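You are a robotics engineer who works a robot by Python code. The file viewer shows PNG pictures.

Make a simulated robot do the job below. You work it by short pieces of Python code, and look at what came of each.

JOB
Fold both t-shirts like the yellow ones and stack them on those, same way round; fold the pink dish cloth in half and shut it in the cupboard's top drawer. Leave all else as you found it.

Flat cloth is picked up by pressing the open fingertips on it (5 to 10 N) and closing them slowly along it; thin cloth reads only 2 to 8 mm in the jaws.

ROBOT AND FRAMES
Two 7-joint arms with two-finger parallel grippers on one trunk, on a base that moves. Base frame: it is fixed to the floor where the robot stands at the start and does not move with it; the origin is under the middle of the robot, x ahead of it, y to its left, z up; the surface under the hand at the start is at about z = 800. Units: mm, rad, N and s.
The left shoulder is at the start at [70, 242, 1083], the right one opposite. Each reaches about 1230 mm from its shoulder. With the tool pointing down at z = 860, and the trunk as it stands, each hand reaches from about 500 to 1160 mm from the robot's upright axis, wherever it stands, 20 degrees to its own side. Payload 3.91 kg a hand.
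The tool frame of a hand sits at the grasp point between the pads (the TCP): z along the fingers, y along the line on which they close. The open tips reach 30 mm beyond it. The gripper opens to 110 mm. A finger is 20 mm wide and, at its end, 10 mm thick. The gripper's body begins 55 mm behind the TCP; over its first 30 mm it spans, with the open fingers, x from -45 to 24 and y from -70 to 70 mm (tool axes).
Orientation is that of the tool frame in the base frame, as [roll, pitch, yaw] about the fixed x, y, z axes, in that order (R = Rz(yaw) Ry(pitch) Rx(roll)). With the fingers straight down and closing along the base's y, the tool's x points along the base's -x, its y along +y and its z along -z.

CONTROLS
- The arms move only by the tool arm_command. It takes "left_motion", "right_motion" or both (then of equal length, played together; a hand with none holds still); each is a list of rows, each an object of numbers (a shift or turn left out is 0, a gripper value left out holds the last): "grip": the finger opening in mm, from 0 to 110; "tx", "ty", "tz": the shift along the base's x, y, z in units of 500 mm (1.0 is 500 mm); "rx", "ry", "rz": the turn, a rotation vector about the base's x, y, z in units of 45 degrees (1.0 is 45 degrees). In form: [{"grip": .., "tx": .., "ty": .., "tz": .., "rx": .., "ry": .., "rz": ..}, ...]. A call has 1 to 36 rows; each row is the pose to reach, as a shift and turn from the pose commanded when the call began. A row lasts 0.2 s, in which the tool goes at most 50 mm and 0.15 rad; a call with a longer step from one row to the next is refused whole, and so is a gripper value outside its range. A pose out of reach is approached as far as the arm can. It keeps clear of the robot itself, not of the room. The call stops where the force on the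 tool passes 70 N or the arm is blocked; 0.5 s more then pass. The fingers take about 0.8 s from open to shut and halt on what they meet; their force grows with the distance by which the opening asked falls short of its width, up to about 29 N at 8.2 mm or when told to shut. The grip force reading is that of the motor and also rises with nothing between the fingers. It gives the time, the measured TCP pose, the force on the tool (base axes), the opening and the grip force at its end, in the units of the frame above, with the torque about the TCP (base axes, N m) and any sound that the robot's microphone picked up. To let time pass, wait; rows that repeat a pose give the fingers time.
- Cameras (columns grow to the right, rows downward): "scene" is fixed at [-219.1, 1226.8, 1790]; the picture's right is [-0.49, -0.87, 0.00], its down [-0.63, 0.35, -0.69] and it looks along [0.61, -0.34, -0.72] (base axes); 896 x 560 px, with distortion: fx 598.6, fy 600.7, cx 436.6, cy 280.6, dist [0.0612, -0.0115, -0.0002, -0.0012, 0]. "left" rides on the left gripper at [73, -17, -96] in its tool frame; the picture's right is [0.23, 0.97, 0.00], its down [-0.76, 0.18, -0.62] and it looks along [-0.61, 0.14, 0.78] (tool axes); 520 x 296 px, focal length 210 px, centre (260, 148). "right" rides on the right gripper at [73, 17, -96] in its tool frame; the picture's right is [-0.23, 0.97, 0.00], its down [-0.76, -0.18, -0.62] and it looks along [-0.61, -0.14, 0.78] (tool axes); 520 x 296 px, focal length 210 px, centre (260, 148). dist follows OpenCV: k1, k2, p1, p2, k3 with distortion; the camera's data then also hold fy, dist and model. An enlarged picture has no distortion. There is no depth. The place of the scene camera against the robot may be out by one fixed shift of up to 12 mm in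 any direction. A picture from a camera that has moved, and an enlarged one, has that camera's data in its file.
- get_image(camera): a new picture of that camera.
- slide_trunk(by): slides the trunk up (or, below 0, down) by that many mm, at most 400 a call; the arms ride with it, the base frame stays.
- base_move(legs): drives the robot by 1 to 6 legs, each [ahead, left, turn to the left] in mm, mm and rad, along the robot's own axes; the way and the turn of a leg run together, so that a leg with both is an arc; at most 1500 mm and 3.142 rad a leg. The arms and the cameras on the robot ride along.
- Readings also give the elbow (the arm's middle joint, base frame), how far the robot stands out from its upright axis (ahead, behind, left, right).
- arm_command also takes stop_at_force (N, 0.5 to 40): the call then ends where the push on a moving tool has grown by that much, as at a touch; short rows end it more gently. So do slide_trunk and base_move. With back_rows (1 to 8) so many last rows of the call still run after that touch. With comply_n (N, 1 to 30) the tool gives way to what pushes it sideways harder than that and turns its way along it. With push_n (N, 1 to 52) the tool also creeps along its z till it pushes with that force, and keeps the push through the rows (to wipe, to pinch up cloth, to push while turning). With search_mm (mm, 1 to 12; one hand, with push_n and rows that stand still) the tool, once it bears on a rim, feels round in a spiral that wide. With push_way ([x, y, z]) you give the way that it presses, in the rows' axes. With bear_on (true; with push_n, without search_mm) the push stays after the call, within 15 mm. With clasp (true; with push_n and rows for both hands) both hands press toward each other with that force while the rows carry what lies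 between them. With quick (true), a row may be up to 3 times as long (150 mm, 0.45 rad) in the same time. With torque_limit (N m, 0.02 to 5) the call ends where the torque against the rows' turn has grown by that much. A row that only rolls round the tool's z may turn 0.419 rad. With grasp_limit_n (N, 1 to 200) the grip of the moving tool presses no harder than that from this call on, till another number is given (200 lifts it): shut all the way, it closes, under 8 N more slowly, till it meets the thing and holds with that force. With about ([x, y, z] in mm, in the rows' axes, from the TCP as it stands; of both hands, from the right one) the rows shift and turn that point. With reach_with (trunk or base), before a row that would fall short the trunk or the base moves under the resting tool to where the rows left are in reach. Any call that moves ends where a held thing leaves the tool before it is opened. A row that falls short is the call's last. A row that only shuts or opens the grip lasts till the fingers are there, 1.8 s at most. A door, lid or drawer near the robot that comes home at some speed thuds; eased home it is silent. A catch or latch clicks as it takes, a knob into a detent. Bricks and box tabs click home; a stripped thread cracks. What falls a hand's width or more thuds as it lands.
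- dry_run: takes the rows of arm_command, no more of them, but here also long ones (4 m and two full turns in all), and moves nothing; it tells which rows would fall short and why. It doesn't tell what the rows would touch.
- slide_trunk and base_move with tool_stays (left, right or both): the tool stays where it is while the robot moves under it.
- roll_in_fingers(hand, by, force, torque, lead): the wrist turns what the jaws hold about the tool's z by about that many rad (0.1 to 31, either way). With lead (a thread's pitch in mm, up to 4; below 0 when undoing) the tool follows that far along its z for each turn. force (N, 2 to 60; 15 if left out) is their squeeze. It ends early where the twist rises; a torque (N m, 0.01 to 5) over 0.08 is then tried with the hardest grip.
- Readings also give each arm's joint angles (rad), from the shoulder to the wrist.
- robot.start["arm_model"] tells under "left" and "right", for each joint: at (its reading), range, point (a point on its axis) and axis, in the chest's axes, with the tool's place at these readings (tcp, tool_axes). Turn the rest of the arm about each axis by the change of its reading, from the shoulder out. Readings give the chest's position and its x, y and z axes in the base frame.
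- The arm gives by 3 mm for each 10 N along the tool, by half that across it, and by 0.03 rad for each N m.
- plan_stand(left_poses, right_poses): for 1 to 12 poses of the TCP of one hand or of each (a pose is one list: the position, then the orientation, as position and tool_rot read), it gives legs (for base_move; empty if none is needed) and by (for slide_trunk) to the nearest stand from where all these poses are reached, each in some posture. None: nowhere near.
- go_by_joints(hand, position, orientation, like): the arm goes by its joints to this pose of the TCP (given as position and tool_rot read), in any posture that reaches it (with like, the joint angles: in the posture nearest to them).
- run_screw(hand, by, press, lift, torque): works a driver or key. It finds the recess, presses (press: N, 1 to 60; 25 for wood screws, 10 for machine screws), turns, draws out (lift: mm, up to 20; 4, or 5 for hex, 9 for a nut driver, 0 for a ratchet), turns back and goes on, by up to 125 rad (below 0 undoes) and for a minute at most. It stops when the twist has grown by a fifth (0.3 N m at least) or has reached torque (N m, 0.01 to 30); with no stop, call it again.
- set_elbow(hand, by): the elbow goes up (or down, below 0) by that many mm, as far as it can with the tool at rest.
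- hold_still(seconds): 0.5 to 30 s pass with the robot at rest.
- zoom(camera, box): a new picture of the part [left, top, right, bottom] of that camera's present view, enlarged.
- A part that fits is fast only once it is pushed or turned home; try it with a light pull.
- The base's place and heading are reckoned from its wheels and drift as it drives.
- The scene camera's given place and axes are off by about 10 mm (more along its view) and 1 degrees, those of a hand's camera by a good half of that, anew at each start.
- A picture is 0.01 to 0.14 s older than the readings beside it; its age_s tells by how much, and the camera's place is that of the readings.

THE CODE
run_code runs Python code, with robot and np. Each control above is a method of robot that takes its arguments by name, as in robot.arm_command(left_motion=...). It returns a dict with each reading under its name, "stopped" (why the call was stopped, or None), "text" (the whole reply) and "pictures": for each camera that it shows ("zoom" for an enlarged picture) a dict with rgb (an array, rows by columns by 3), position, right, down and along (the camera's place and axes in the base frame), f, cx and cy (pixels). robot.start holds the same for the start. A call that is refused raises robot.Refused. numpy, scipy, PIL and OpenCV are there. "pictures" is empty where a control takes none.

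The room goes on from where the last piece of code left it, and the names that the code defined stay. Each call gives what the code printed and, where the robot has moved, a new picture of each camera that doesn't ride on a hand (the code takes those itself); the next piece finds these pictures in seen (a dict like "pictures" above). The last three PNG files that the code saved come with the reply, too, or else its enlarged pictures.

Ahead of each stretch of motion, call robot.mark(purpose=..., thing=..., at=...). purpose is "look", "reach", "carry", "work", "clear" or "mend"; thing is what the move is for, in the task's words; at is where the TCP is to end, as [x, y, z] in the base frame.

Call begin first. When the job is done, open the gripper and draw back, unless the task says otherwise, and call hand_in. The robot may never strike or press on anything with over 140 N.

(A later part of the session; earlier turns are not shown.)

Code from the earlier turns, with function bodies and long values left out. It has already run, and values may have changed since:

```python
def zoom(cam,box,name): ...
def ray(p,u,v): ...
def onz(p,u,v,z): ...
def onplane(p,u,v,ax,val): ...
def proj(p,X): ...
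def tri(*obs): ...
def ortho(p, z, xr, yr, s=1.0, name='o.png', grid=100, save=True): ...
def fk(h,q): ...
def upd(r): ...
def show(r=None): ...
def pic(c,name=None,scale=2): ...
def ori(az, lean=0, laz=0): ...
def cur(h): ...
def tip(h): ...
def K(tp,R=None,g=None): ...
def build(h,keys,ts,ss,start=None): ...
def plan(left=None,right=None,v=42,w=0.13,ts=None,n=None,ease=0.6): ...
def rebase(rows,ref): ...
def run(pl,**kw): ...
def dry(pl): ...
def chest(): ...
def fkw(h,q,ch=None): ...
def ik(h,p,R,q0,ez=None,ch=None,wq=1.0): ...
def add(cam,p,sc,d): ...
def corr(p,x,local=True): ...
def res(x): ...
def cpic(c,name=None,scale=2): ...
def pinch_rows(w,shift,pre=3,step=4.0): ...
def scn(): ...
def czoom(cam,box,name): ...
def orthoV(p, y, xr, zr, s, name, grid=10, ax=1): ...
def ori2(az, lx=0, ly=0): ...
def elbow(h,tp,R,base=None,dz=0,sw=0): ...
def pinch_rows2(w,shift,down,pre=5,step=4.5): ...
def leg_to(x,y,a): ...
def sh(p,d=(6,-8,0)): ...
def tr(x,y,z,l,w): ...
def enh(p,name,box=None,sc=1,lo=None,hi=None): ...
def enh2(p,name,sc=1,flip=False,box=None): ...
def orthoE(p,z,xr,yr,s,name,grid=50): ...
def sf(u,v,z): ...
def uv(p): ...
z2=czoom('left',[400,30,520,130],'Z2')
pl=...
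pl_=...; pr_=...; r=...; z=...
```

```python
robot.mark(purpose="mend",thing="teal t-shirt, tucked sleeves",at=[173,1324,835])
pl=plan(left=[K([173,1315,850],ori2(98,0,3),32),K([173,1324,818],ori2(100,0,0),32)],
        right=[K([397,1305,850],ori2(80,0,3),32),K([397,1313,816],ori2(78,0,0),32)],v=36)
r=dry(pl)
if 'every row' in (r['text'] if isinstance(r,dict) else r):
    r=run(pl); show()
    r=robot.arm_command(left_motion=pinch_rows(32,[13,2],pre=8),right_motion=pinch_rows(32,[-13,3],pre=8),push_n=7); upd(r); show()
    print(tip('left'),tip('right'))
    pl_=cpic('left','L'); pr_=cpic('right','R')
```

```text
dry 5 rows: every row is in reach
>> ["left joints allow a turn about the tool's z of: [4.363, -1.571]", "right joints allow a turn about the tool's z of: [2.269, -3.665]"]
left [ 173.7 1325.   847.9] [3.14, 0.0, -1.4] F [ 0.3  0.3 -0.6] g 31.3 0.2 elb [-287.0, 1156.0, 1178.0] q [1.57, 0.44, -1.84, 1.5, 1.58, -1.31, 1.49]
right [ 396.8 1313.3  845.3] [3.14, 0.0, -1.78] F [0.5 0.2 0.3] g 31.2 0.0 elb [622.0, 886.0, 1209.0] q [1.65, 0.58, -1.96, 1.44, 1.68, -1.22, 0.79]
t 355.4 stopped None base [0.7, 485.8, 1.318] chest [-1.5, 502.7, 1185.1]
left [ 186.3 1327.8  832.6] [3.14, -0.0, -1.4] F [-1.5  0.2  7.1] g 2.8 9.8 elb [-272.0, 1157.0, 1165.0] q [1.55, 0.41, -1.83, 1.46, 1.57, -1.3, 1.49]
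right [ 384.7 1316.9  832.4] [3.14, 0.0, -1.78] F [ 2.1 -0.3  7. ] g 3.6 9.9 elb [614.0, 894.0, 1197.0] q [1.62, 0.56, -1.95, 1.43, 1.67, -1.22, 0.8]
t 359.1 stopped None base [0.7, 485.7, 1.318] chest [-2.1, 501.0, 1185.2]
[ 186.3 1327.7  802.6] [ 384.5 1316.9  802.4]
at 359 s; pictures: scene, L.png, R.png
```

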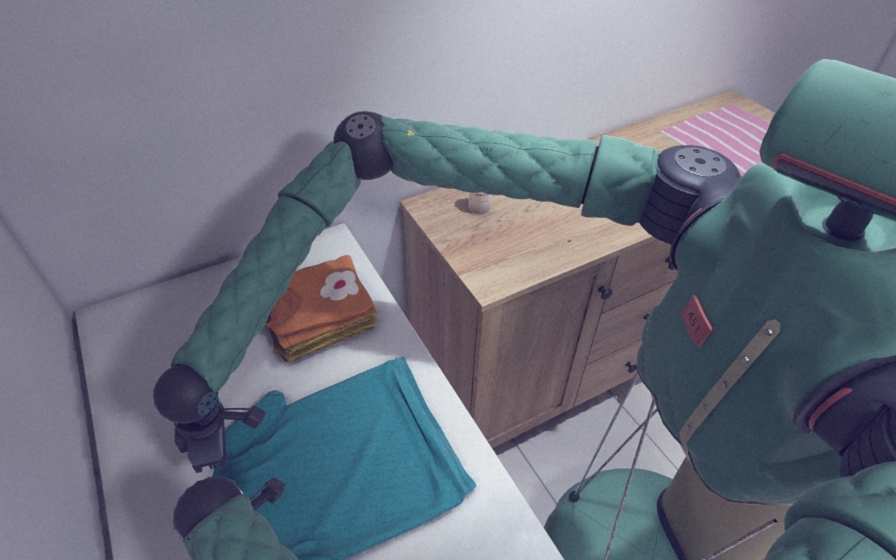

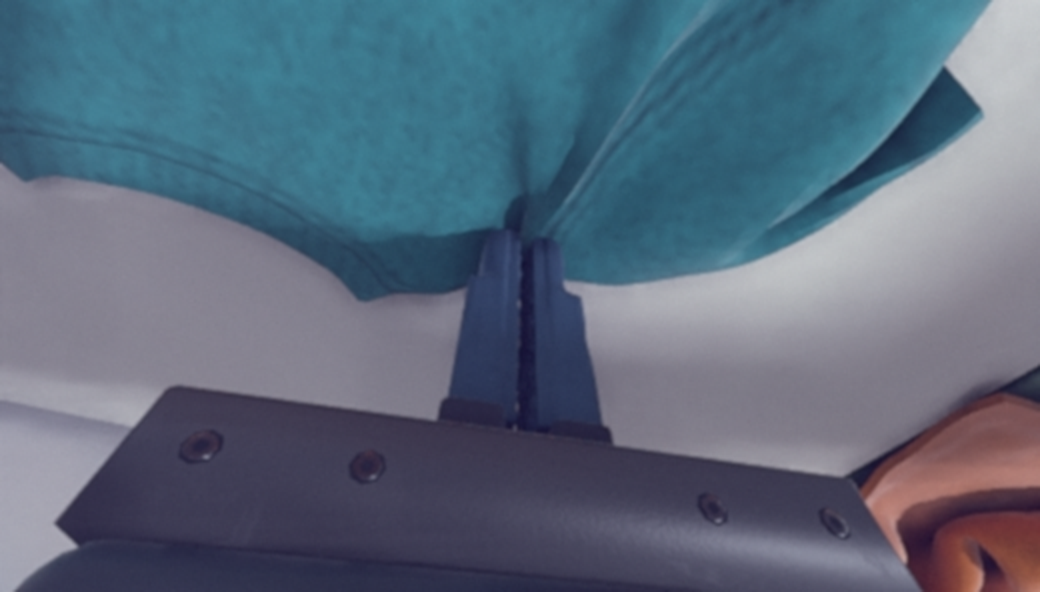

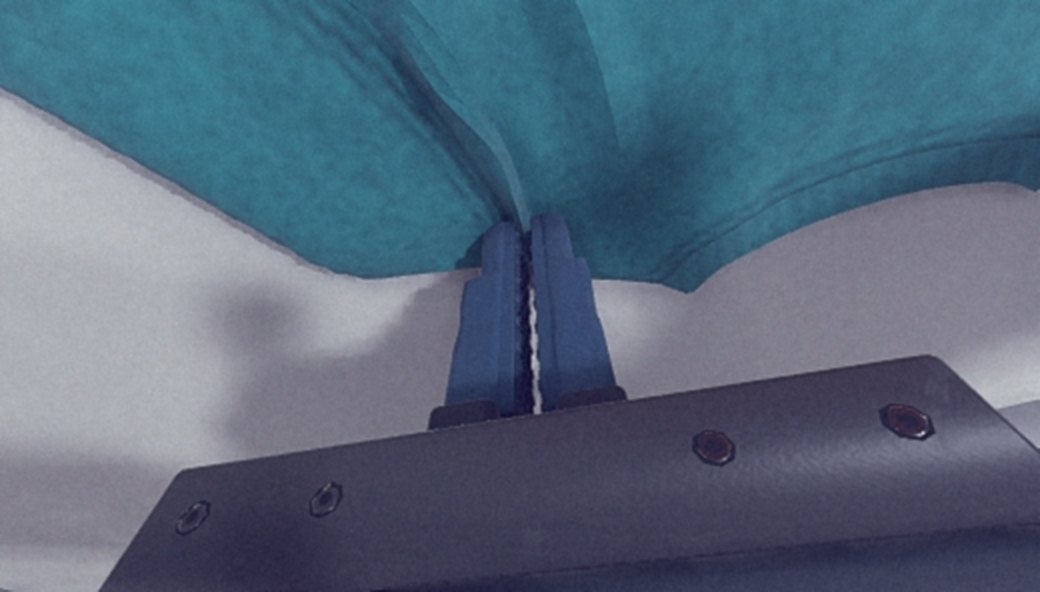

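```python
robot.mark(purpose="mend",thing="teal t-shirt, tucked sleeves",at=[184,1190,1060])
pl=plan(left=[K([185,1318,880],ori2(102,0,0)),K([184,1270,965],ori2(108,0,0)),K([183,1190,1030],ori2(115,0,0))],
        right=[K([386,1310,880],ori2(76,0,0)),K([387,1265,965],ori2(71,0,0)),K([388,1187,1030],ori2(65,0,0))],v=32)
r=dry(pl)
if 'every row' in (r['text'] if isinstance(r,dict) else r):
    r=run(pl); show()
    pl_=cpic('left','L'); pr_=cpic('right','R'); z=czoom('scene',[130,300,530,560],'Z')
```

```text
dry 12 rows: every row is in reach
>> ["left joints allow a turn about the tool's z of: [4.887, -1.047]", "right joints allow a turn about the tool's z of: [1.92, -4.189]"]
left [ 182.6 1187.7 1057.2] [-3.14, 0.0, -1.14] F [ 0.4  0.5 -0.6] g 2.7 9.3 elb [-320.0, 1140.0, 1292.0] q [1.8, 0.49, -1.72, 1.84, 1.74, -1.48, 2.0]
right [ 387.6 1185.3 1058. ] [3.14, 0.0, -2.01] F [0.2 0.3 0.2] g 3.4 8.8 elb [689.0, 781.0, 1316.0] q [1.92, 0.78, -1.9, 1.83, 1.78, -1.43, 1.18]
t 362.8 stopped None base [0.7, 485.7, 1.318] chest [-1.3, 500.5, 1185.6]
at 365 s; pictures: scene, L.png, R.png, Z.png
```

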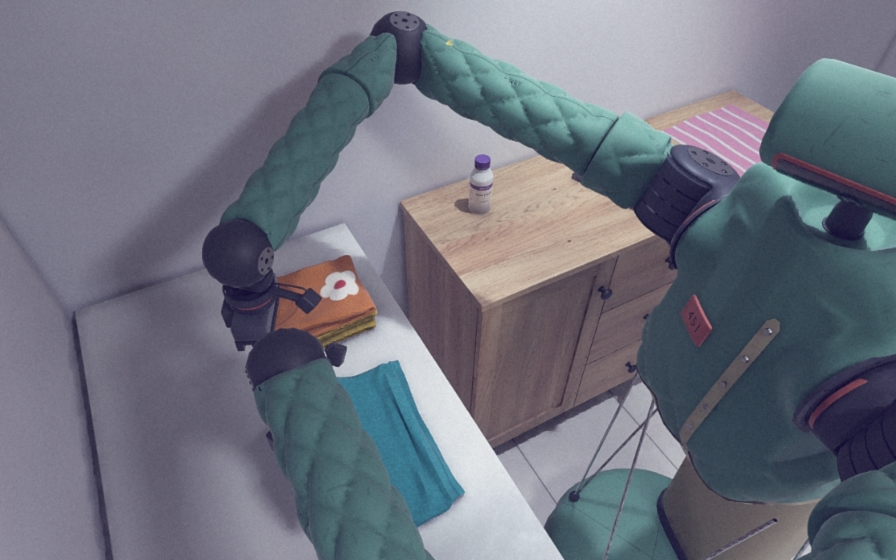

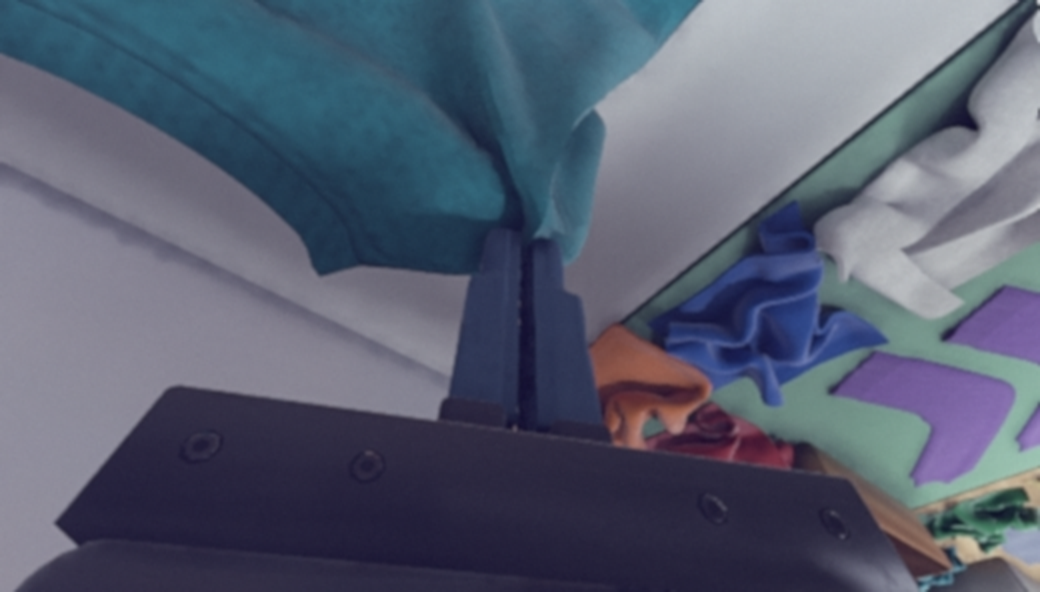

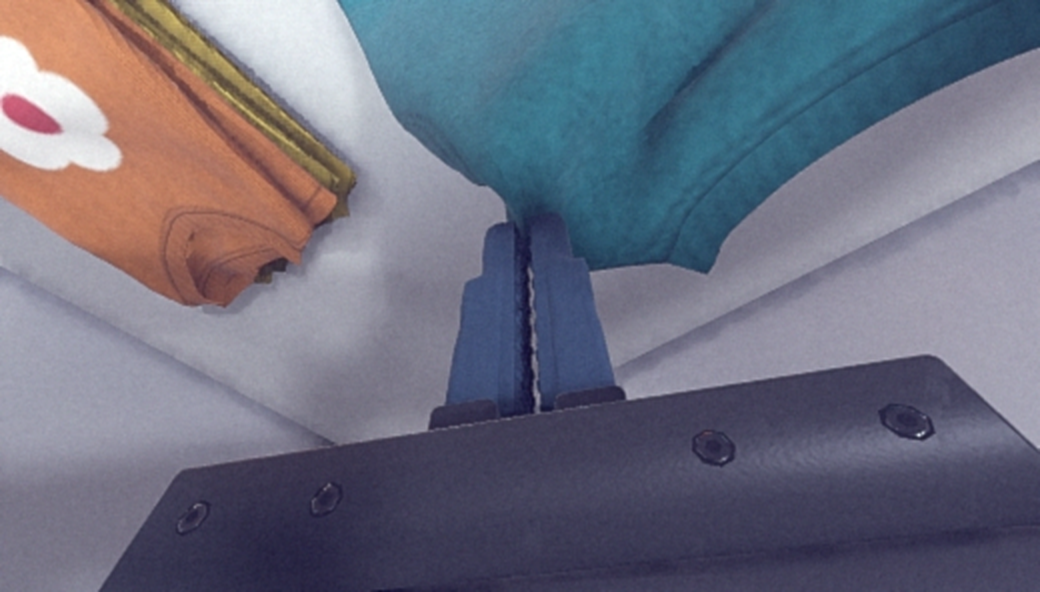

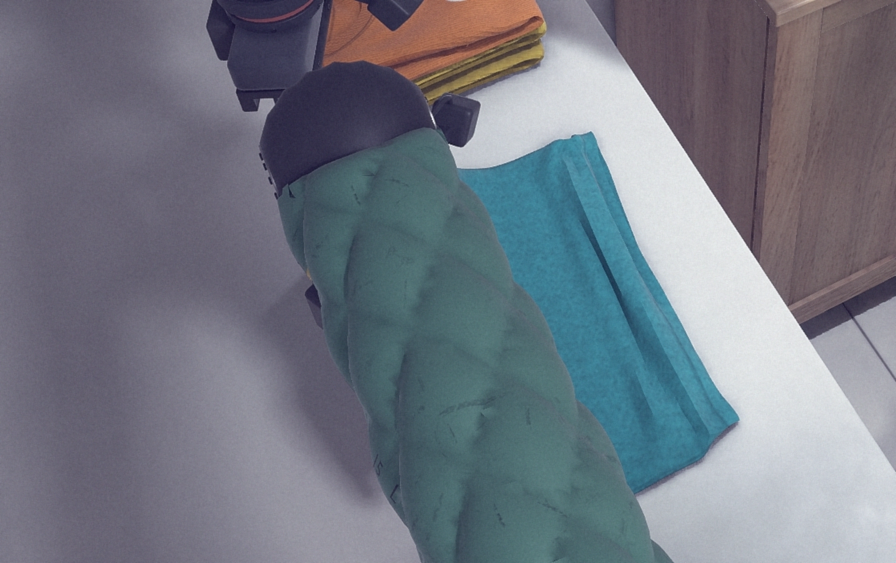

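```python
def rayz(p,u,v,zs):
    return [tuple(onz(p,u/2,v/2,zz).round()) for zz in zs]
zs=(1000,960,920,880,840)
for uv_ in [(600,105),(605,125),(585,235),(650,60),(700,0)]: print('L',uv_,rayz(pl_,*uv_,zs))
for uv_ in [(490,188),(400,122),(340,0)]: print('R',uv_,rayz(pr_,*uv_,zs))
for P in [(60,1170,930),(120,1160,880),(150,1230,900),(170,1260,950)]:
    print(P,np.round(proj(pl_,np.array(P,float)))*2)
z2=czoom('left',[220,0,380,150],'Z2'); enh2(z2,'Z2e',2)
z3=czoom('right',[150,0,310,150],'Z3'); enh2(z3,'Z3e',2)
```

```text
L (600, 105) [(np.float64(187.0), np.float64(1141.0), np.float64(1000.0)), (np.float64(175.0), np.float64(1145.0), np.float64(960.0)), (np.float64(164.0), np.float64(1149.0), np.float64(920.0)), (np.float64(152.0), np.float64(1152.0), np.float64(880.0)), (np.float64(141.0), np.float64(1156.0), np.float64(840.0))]
L (605, 125) [(np.float64(181.0), np.float64(1145.0), np.float64(1000.0)), (np.float64(168.0), np.float64(1149.0), np.float64(960.0)), (np.float64(155.0), np.float64(1154.0), np.float64(920.0)), (np.float64(142.0), np.float64(1159.0), np.float64(880.0)), (np.float64(128.0), np.float64(1164.0), np.float64(840.0))]
L (585, 235) [(np.float64(156.0), np.float64(1182.0), np.float64(1000.0)), (np.float64(136.0), np.float64(1196.0), np.float64(960.0)), (np.float64(117.0), np.float64(1210.0), np.float64(920.0)), (np.float64(97.0), np.float64(1225.0), np.float64(880.0)), (np.float64(78.0), np.float64(1239.0), np.float64(840.0))]
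L (650, 60) [(np.float64(184.0), np.float64(1121.0), np.float64(1000.0)), (np.float64(171.0), np.float64(1120.0), np.float64(960.0)), (np.float64(159.0), np.float64(1119.0), np.float64(920.0)), (np.float64(147.0), np.float64(1117.0), np.float64(880.0)), (np.float64(134.0), np.float64(1116.0), np.float64(840.0))]
L (700, 0) [(np.float64(184.0), np.float64(1102.0), np.float64(1000.0)), (np.float64(171.0), np.float64(1095.0), np.float64(960.0)), (np.float64(159.0), np.float64(1089.0), np.float64(920.0)), (np.float64(147.0), np.float64(1082.0), np.float64(880.0)), (np.float64(135.0), np.float64(1076.0), np.float64(840.0))]
R (490, 188) [(np.float64(394.0), np.float64(1172.0), np.float64(1000.0)), (np.float64(407.0), np.float64(1184.0), np.float64(960.0)), (np.float64(420.0), np.float64(1196.0), np.float64(920.0)), (np.float64(433.0), np.float64(1208.0), np.float64(880.0)), (np.float64(446.0), np.float64(1220.0), np.float64(840.0))]
R (400, 122) [(np.float64(402.0), np.float64(1134.0), np.float64(1000.0)), (np.float64(418.0), np.float64(1136.0), np.float64(960.0)), (np.float64(433.0), np.float64(1139.0), np.float64(920.0)), (np.float64(448.0), np.float64(1141.0), np.float64(880.0)), (np.float64(464.0), np.float64(1143.0), np.float64(840.0))]
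R (340, 0) [(np.float64(390.0), np.float64(1100.0), np.float64(1000.0)), (np.float64(402.0), np.float64(1093.0), np.float64(960.0)), (np.float64(414.0), np.float64(1086.0), np.float64(920.0)), (np.float64(426.0), np.float64(1079.0), np.float64(880.0)), (np.float64(438.0), np.float64(1073.0), np.float64(840.0))]
(60, 1170, 930) [[700. 248. 520.]]
(120, 1160, 880) [[628. 148. 544.]]
(150, 1230, 900) [[524. 214. 560.]]
(170, 1260, 950) [[468. 270. 496.]]
at 365 s; pictures: Z2e.png, Z3.png, Z3e.png
```

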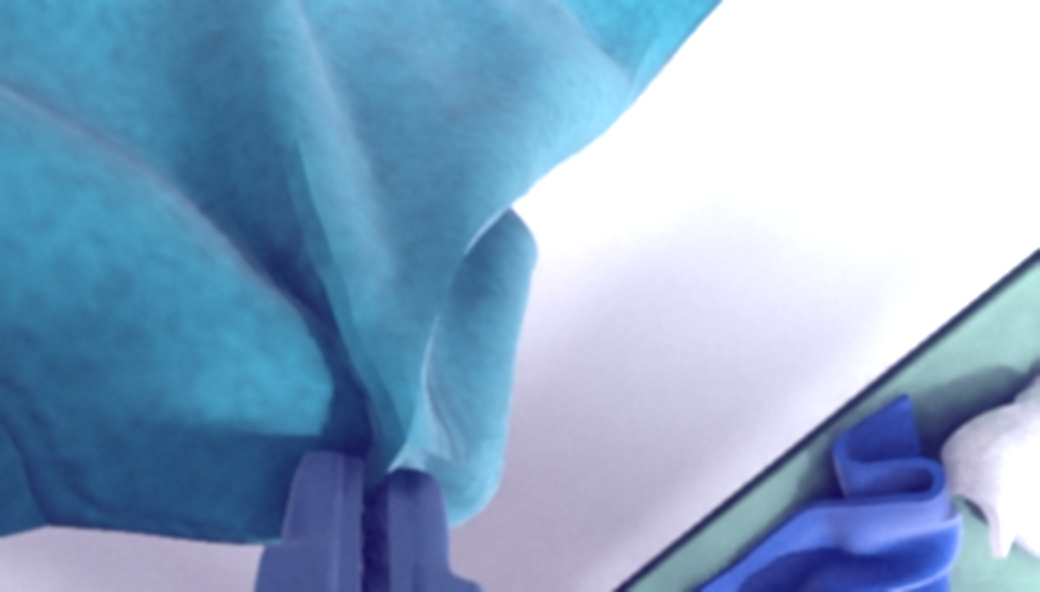

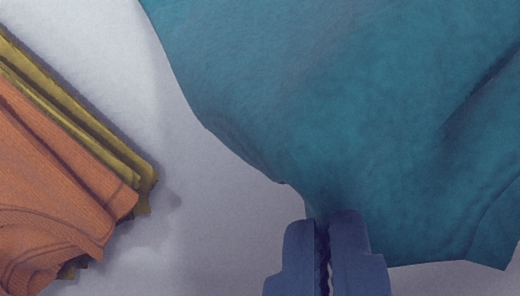

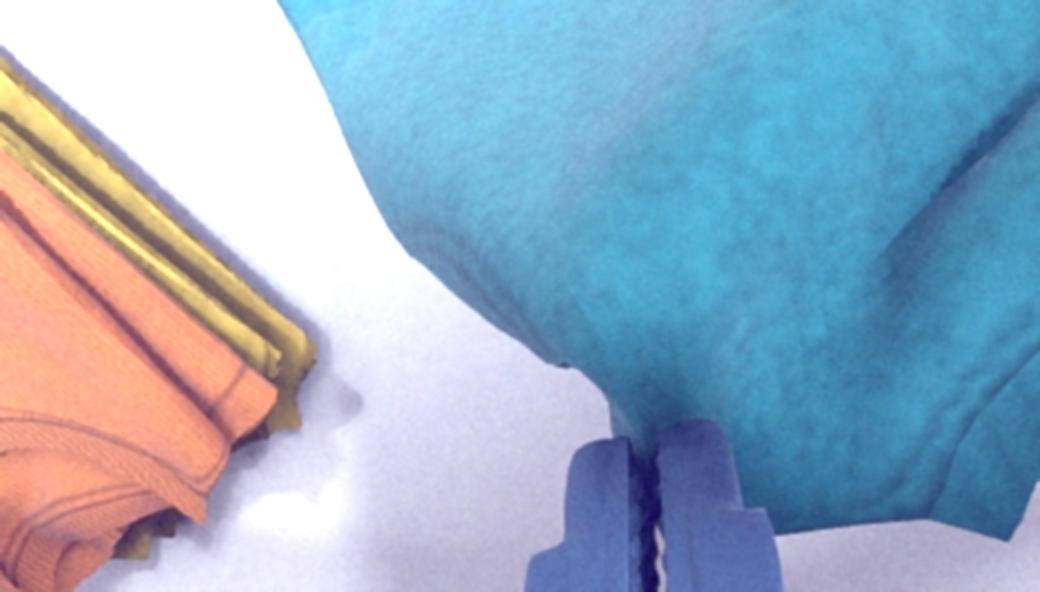

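```python
robot.mark(purpose="mend",thing="teal t-shirt, left sleeve",at=[66,1230,1010])
pl=plan(left=[K([115,1195,1015],ori2(115,-8,8)),K([60,1232,982],ori2(115,-15,15))],
        right=[K([318,1190,1030],ori2(78,-4,5)),K([258,1215,1022],ori2(88,-8,10))],v=30)
r=dry(pl)
if 'every row' in (r['text'] if isinstance(r,dict) else r):
    r=run(pl); show()
    pl_=cpic('left','L'); pr_=cpic('right','R'); z=czoom('scene',[130,300,530,560],'Z')
```

```text
dry 6 rows: every row is in reach
>> ["left joints allow a turn about the tool's z of: [5.061, -0.873]", "right joints allow a turn about the tool's z of: [2.094, -3.84]"]
left [  68.1 1225.3 1009.6] [3.01, 0.35, -1.12] F [ 0.3  0.8 -0.3] g 2.7 10.2 elb [-371.0, 1124.0, 1310.0] q [1.86, 0.58, -1.91, 1.95, 1.48, -1.59, 2.07]
right [ 261.8 1211.2 1050.4] [3.0, 0.17, -1.61] F [0.3 0.4 0.2] g 3.3 9.2 elb [654.0, 834.0, 1300.0] q [1.85, 0.68, -1.82, 1.88, 1.7, -1.23, 0.95]
t 367.0 stopped None base [0.6, 485.8, 1.318] chest [-2.5, 500.9, 1185.1]
at 368 s; pictures: scene, L.png, R.png, Z.png
```

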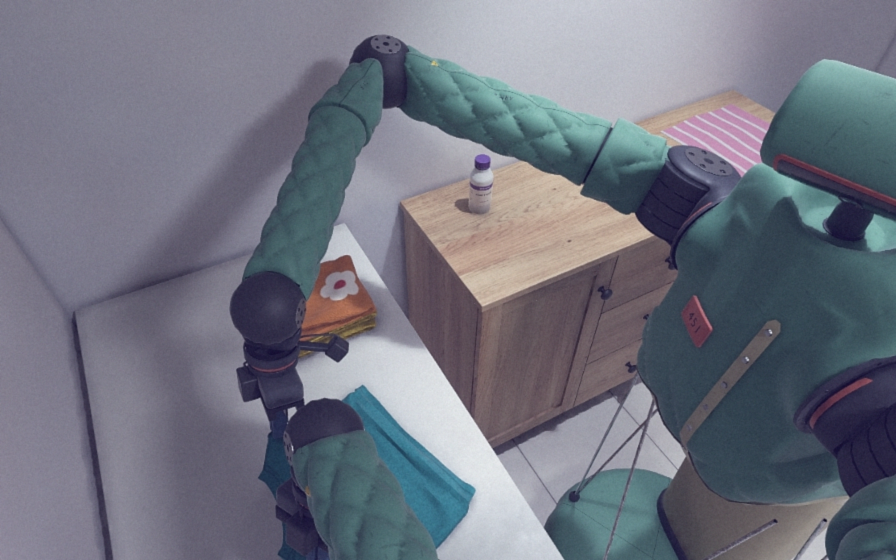

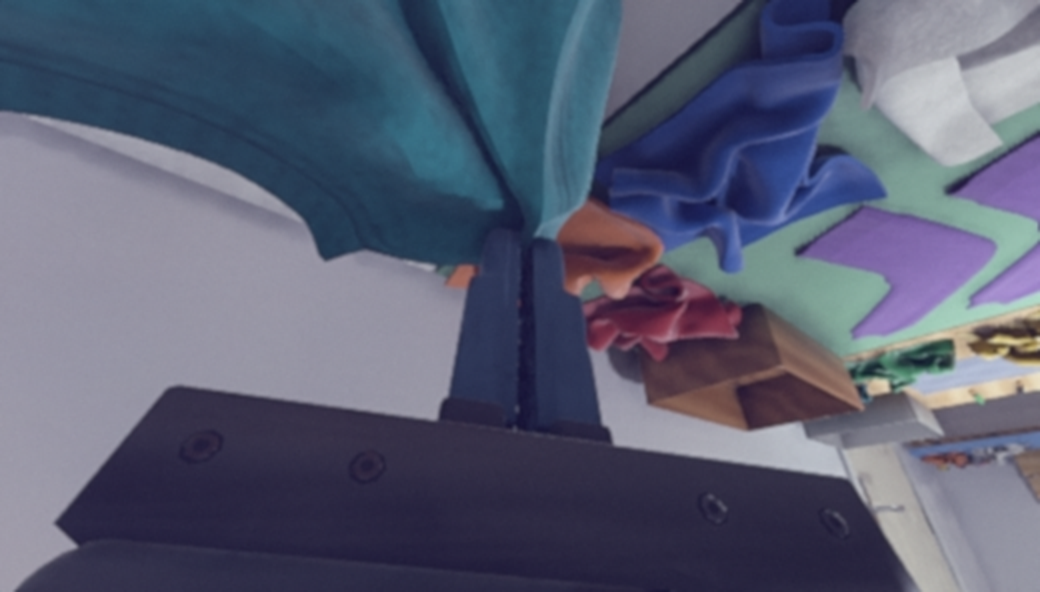

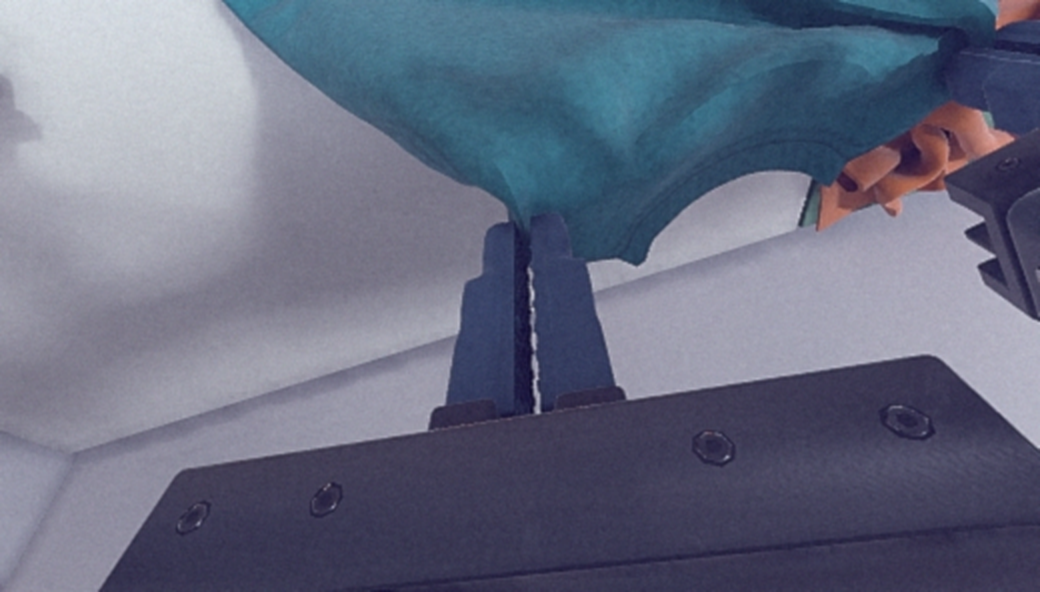

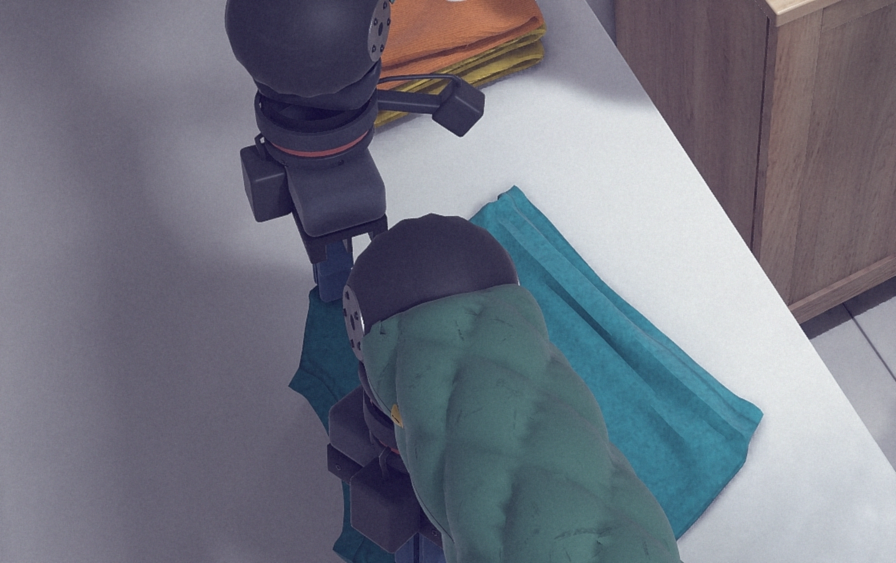

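```python
robot.mark(purpose="mend",thing="teal t-shirt, left sleeve",at=[365,1335,842])
pl=plan(left=[K([80,1245,938],ori2(113,-12,14)),K([150,1285,868],ori2(108,-3,10)),K([232,1315,815],ori2(103,8,6)),K([375,1335,811],ori2(100,10,4))],
        right=[K([270,1222,1003],ori2(88,-8,10)),K([310,1245,983],ori2(86,-10,10)),K([355,1270,971],ori2(82,-11,10)),K([493,1280,971],ori2(78,-11,10))],v=26)
r=dry(pl)
if 'every row' in (r['text'] if isinstance(r,dict) else r):
    r=run(pl); show()
    pl_=cpic('left','L'); pr_=cpic('right','R'); z=czoom('scene',[130,300,530,560],'Z')
```

```text
dry 21 rows: every row is in reach
>> ["left joints allow a turn about the tool's z of: [4.363, -1.396]", "right joints allow a turn about the tool's z of: [2.443, -3.491]"]
left [ 370.8 1333.   840.1] [-2.96, 0.04, -1.4] F [ 0.2  0.7 -0.5] g 2.7 9.4 elb [-132.0, 1150.0, 1143.0] q [1.5, 0.15, -1.76, 1.21, 1.55, -1.16, 1.49]
right [ 499.  1273.8  999.8] [2.92, 0.13, -1.78] F [ 0.3  0.5 -0.1] g 3.3 8.9 elb [713.0, 766.0, 1243.0] q [1.74, 0.86, -1.8, 1.58, 1.78, -1.22, 0.62]
t 373.4 stopped None base [0.7, 485.7, 1.318] chest [1.2, 501.4, 1185.9]
at 374 s; pictures: scene, L.png, R.png, Z.png
```

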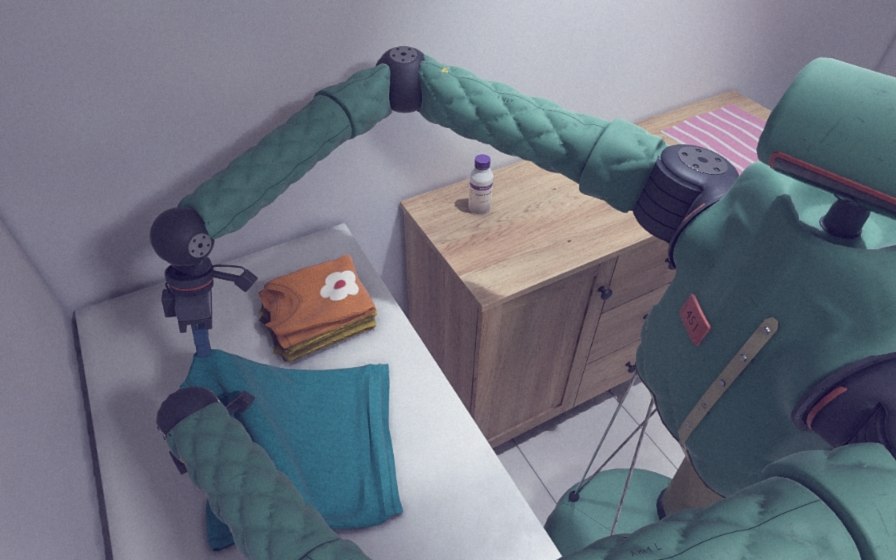

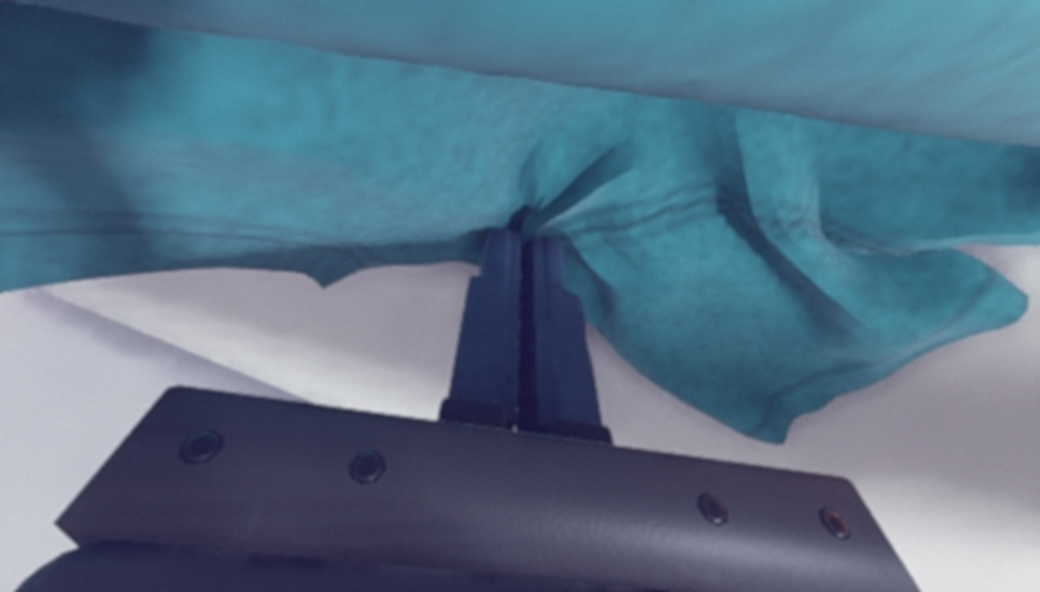

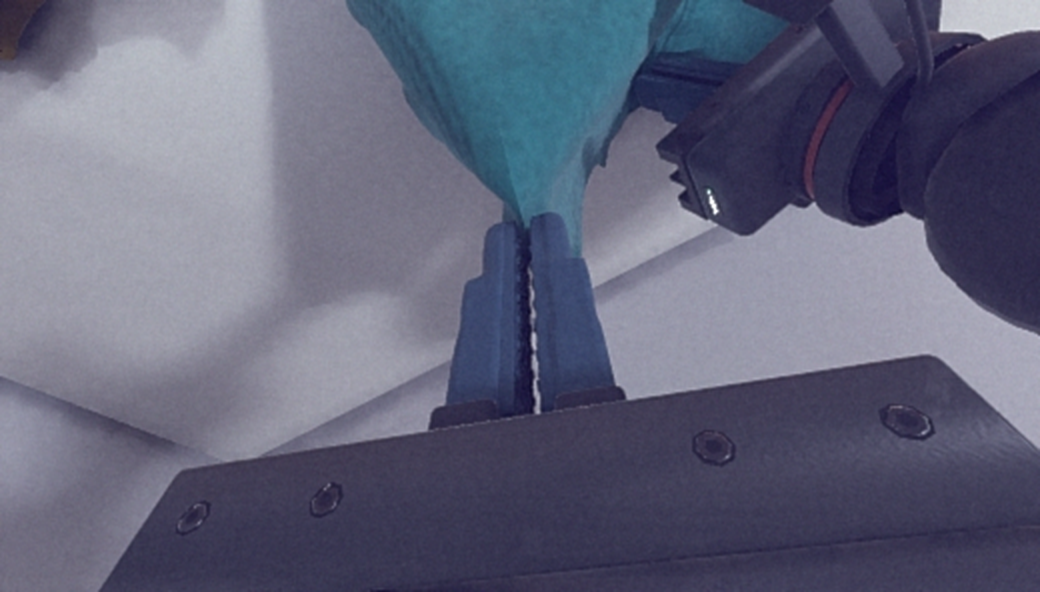

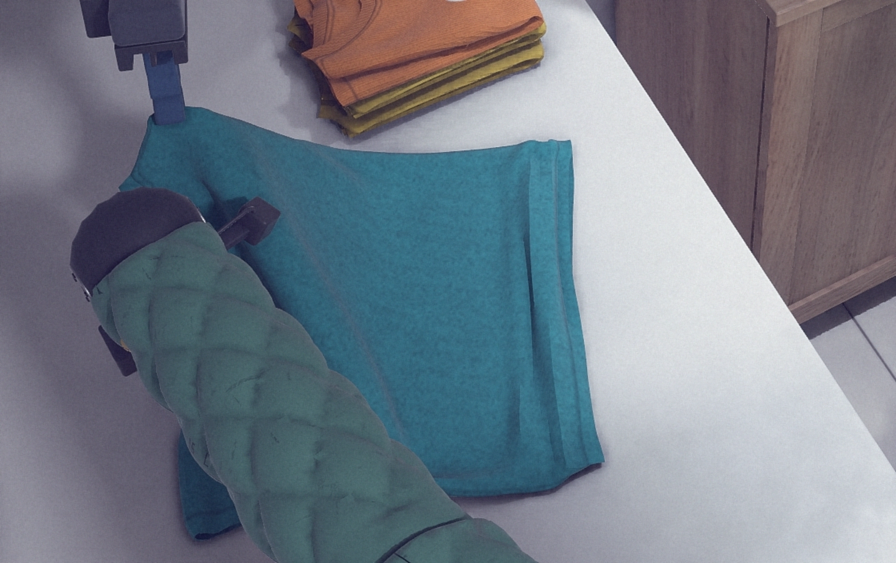

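```python
robot.mark(purpose="mend",thing="teal t-shirt, right sleeve",at=[346,1382,838])
pl=plan(left=[K([305,1338,809],ori2(100,7,3)),K([225,1350,808],ori2(100,3,2)),K([170,1366,808],ori2(100,0,2)),K([146,1382,808],ori2(100,0,2))],
        right=[K([458,1288,930],ori2(78,-5,8)),K([408,1312,868],ori2(78,2,5)),K([368,1350,822],ori2(78,3,3)),K([346,1382,808],ori2(78,0,2))],v=22)
r=dry(pl)
if 'every row' in (r['text'] if isinstance(r,dict) else r):
    r=run(pl); show()
    pl_=cpic('left','L'); pr_=cpic('right','R'); z=czoom('scene',[130,300,530,560],'Z')
```

```text
dry 17 rows: every row is in reach
>> ["left joints allow a turn about the tool's z of: [4.363, -1.571]", "right joints allow a turn about the tool's z of: [2.269, -3.665]"]
left [ 145.2 1381.6  837.7] [-3.14, 0.03, -1.4] F [ 0.5  0.2 -0.2] g 2.7 10.0 elb [-293.0, 1155.0, 1170.0] q [1.56, 0.45, -1.83, 1.4, 1.56, -1.29, 1.39]
right [ 345.3 1381.3  838.8] [3.14, 0.03, -1.78] F [0.5 0.4 0.6] g 3.3 8.0 elb [562.0, 937.0, 1186.0] q [1.59, 0.44, -1.91, 1.26, 1.66, -1.23, 0.78]
t 377.8 stopped None base [0.7, 485.7, 1.318] chest [-2.6, 503.5, 1185.5]
at 378 s; pictures: scene, L.png, R.png, Z.png
```

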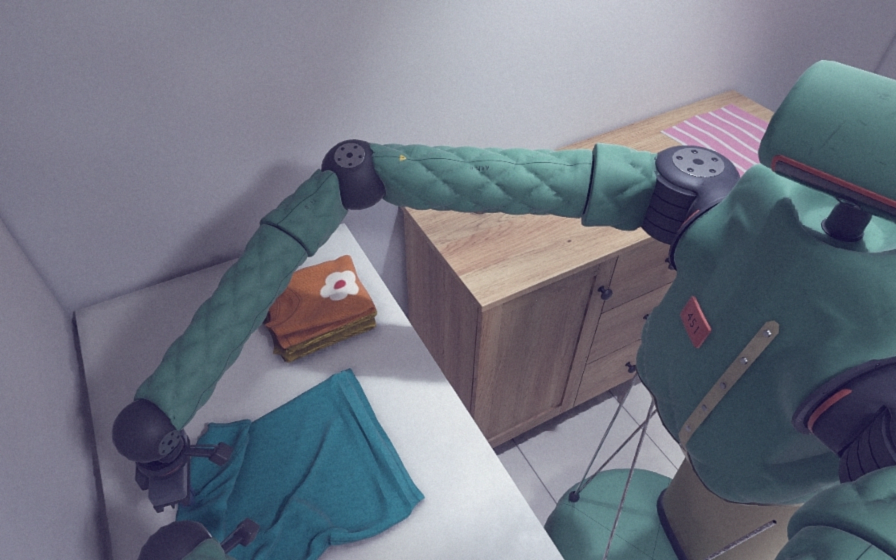

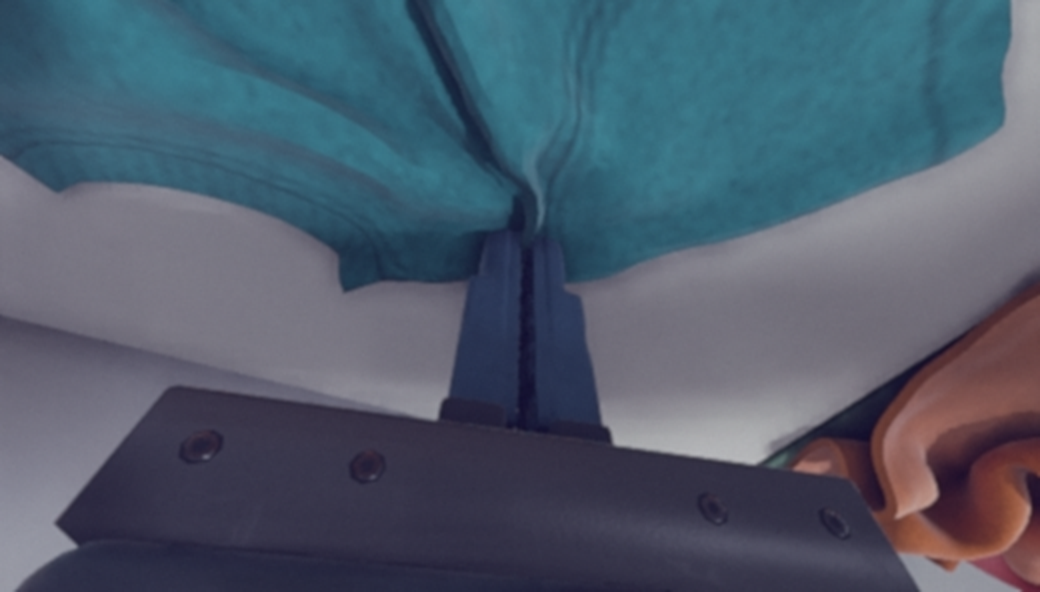

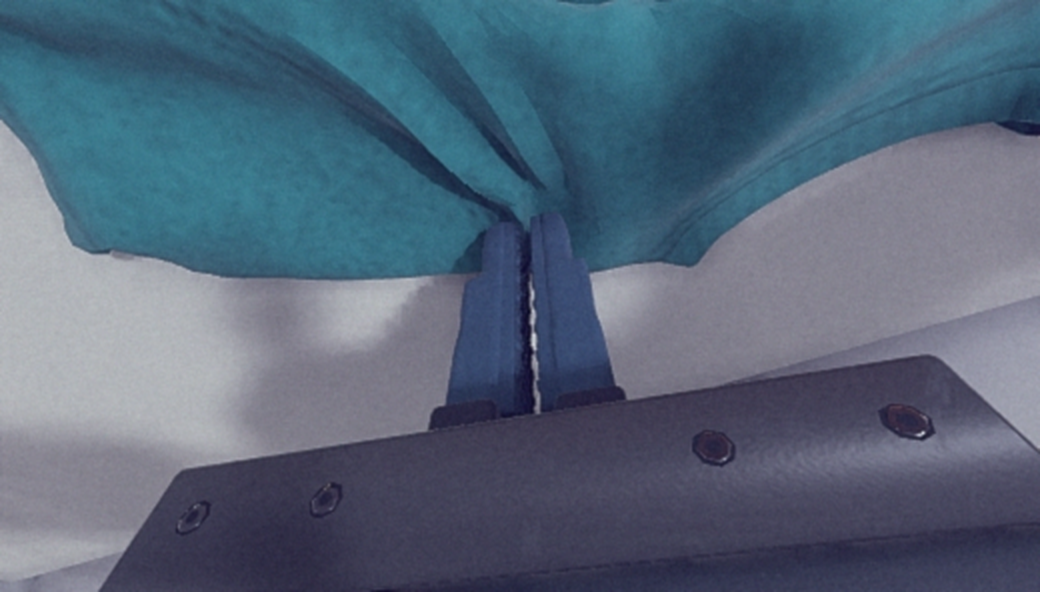

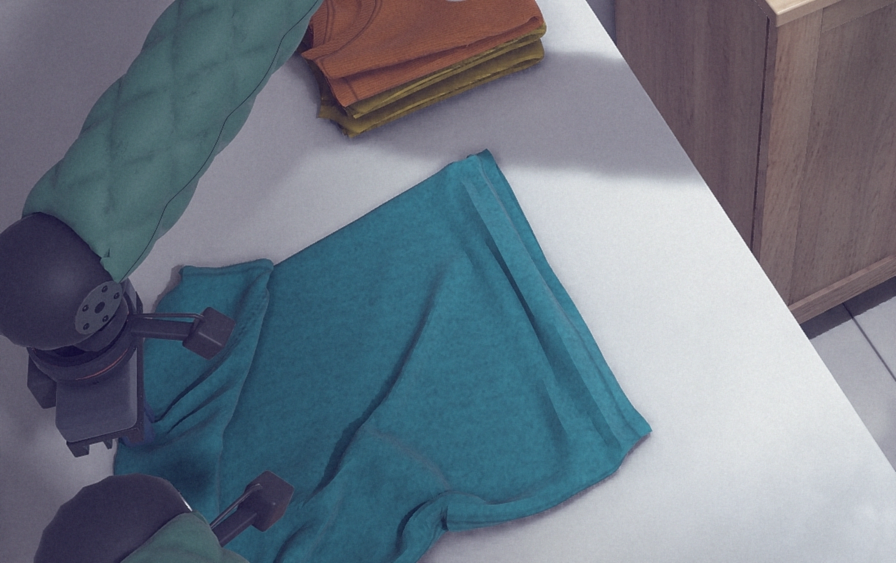

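```python
for nm,(u,v) in dict(hemR=(487,149),hemL=(652,430),pitR=(274,263),tipR=(182,267),sideL=(445,530)).items():
    print('S',nm,onz(z,u,v,807).round())
for nm,(u,v) in dict(tipL=(1003,125),colL=(344,291),colR=(60,191)).items():
    print('L',nm,onz(pl_,u/2,v/2,808).round())
for nm,(u,v) in dict(tipR=(72,246),colR=(695,264)).items():
    print('R',nm,onz(pr_,u/2,v/2,808).round())
ps=scn()
ortho(z,806,(50,650),(900,1500),1.4,'o.png',50)
z=czoom('scene',[150,370,350,560],'Z'); enh2(z,'Ze')
```

```text
S hemR [ 464. 1050.  807.]
S hemL [ 158. 1040.  807.]
S pitR [ 439. 1254.  807.]
S tipR [ 472. 1323.  807.]
S sideL [ 162. 1207.  807.]
L tipL [  37. 1292.  808.]
L colL [ 201. 1429.  808.]
L colR [ 292. 1422.  808.]
R tipR [ 484. 1317.  808.]
R colR [ 296. 1419.  808.]
at 378 s; pictures: o.png, Z.png, Ze.png
```

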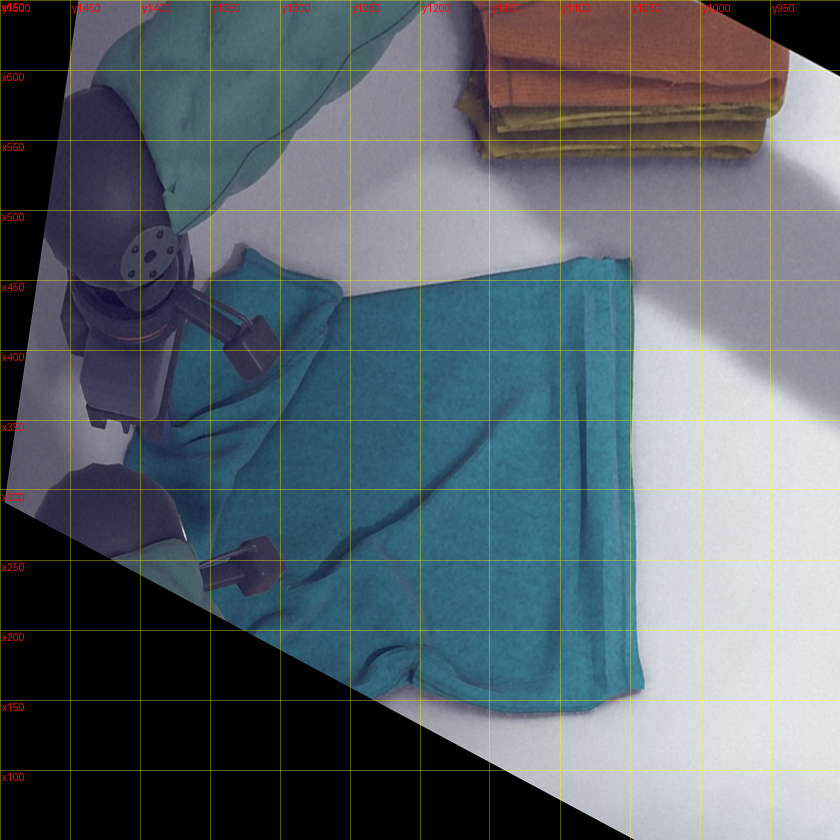

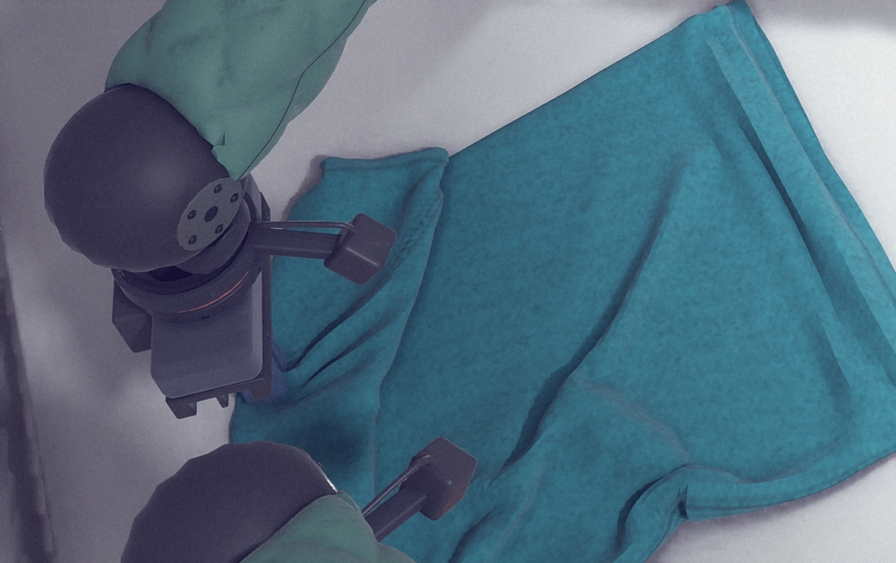

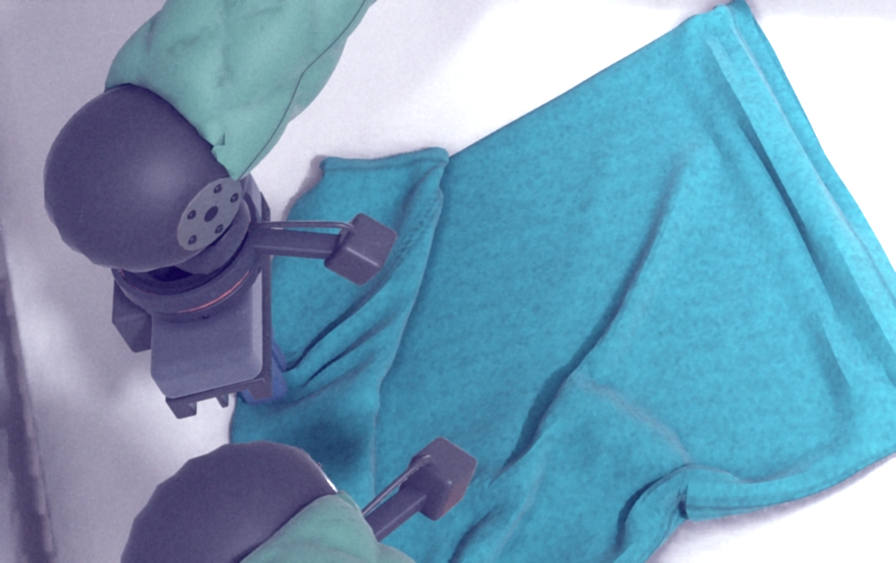

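```python
robot.mark(purpose="work",thing="teal t-shirt, smoothing",at=[168,1425,838])
pl=plan(left=[K([152,1410,809],ori2(101,0,10)),K([168,1433,809],ori2(102,0,16))],
        right=[K([353,1418,812],ori2(82,0,10)),K([369,1450,810],ori2(86,0,18))],v=18)
r=dry(pl)
if 'every row' in (r['text'] if isinstance(r,dict) else r):
    r=run(pl,stop_at_force=8); show()
    pl_=cpic('left','L'); pr_=cpic('right','R'); z=czoom('scene',[100,330,480,560],'Z')
```

```text
dry 5 rows: every row is in reach
>> ["left joints allow a turn about the tool's z of: [4.363, -1.571]", "right joints allow a turn about the tool's z of: [2.269, -3.491]"]
left [ 168.2 1423.9  838. ] [-3.08, 0.28, -1.35] F [ 0.6  0.7 -0.5] g 2.7 9.1 elb [-271.0, 1157.0, 1177.0] q [1.58, 0.4, -1.88, 1.38, 1.34, -1.18, 1.53]
right [ 368.9 1441.1  838.2] [3.12, 0.31, -1.64] F [0.1 0.1 0.5] g 3.3 8.6 elb [564.0, 936.0, 1180.0] q [1.59, 0.44, -1.92, 1.22, 1.52, -0.98, 0.66]
t 381.0 stopped None base [0.7, 485.7, 1.318] chest [-1.8, 503.2, 1183.4]
at 381 s; pictures: scene, L.png, R.png, Z.png
```

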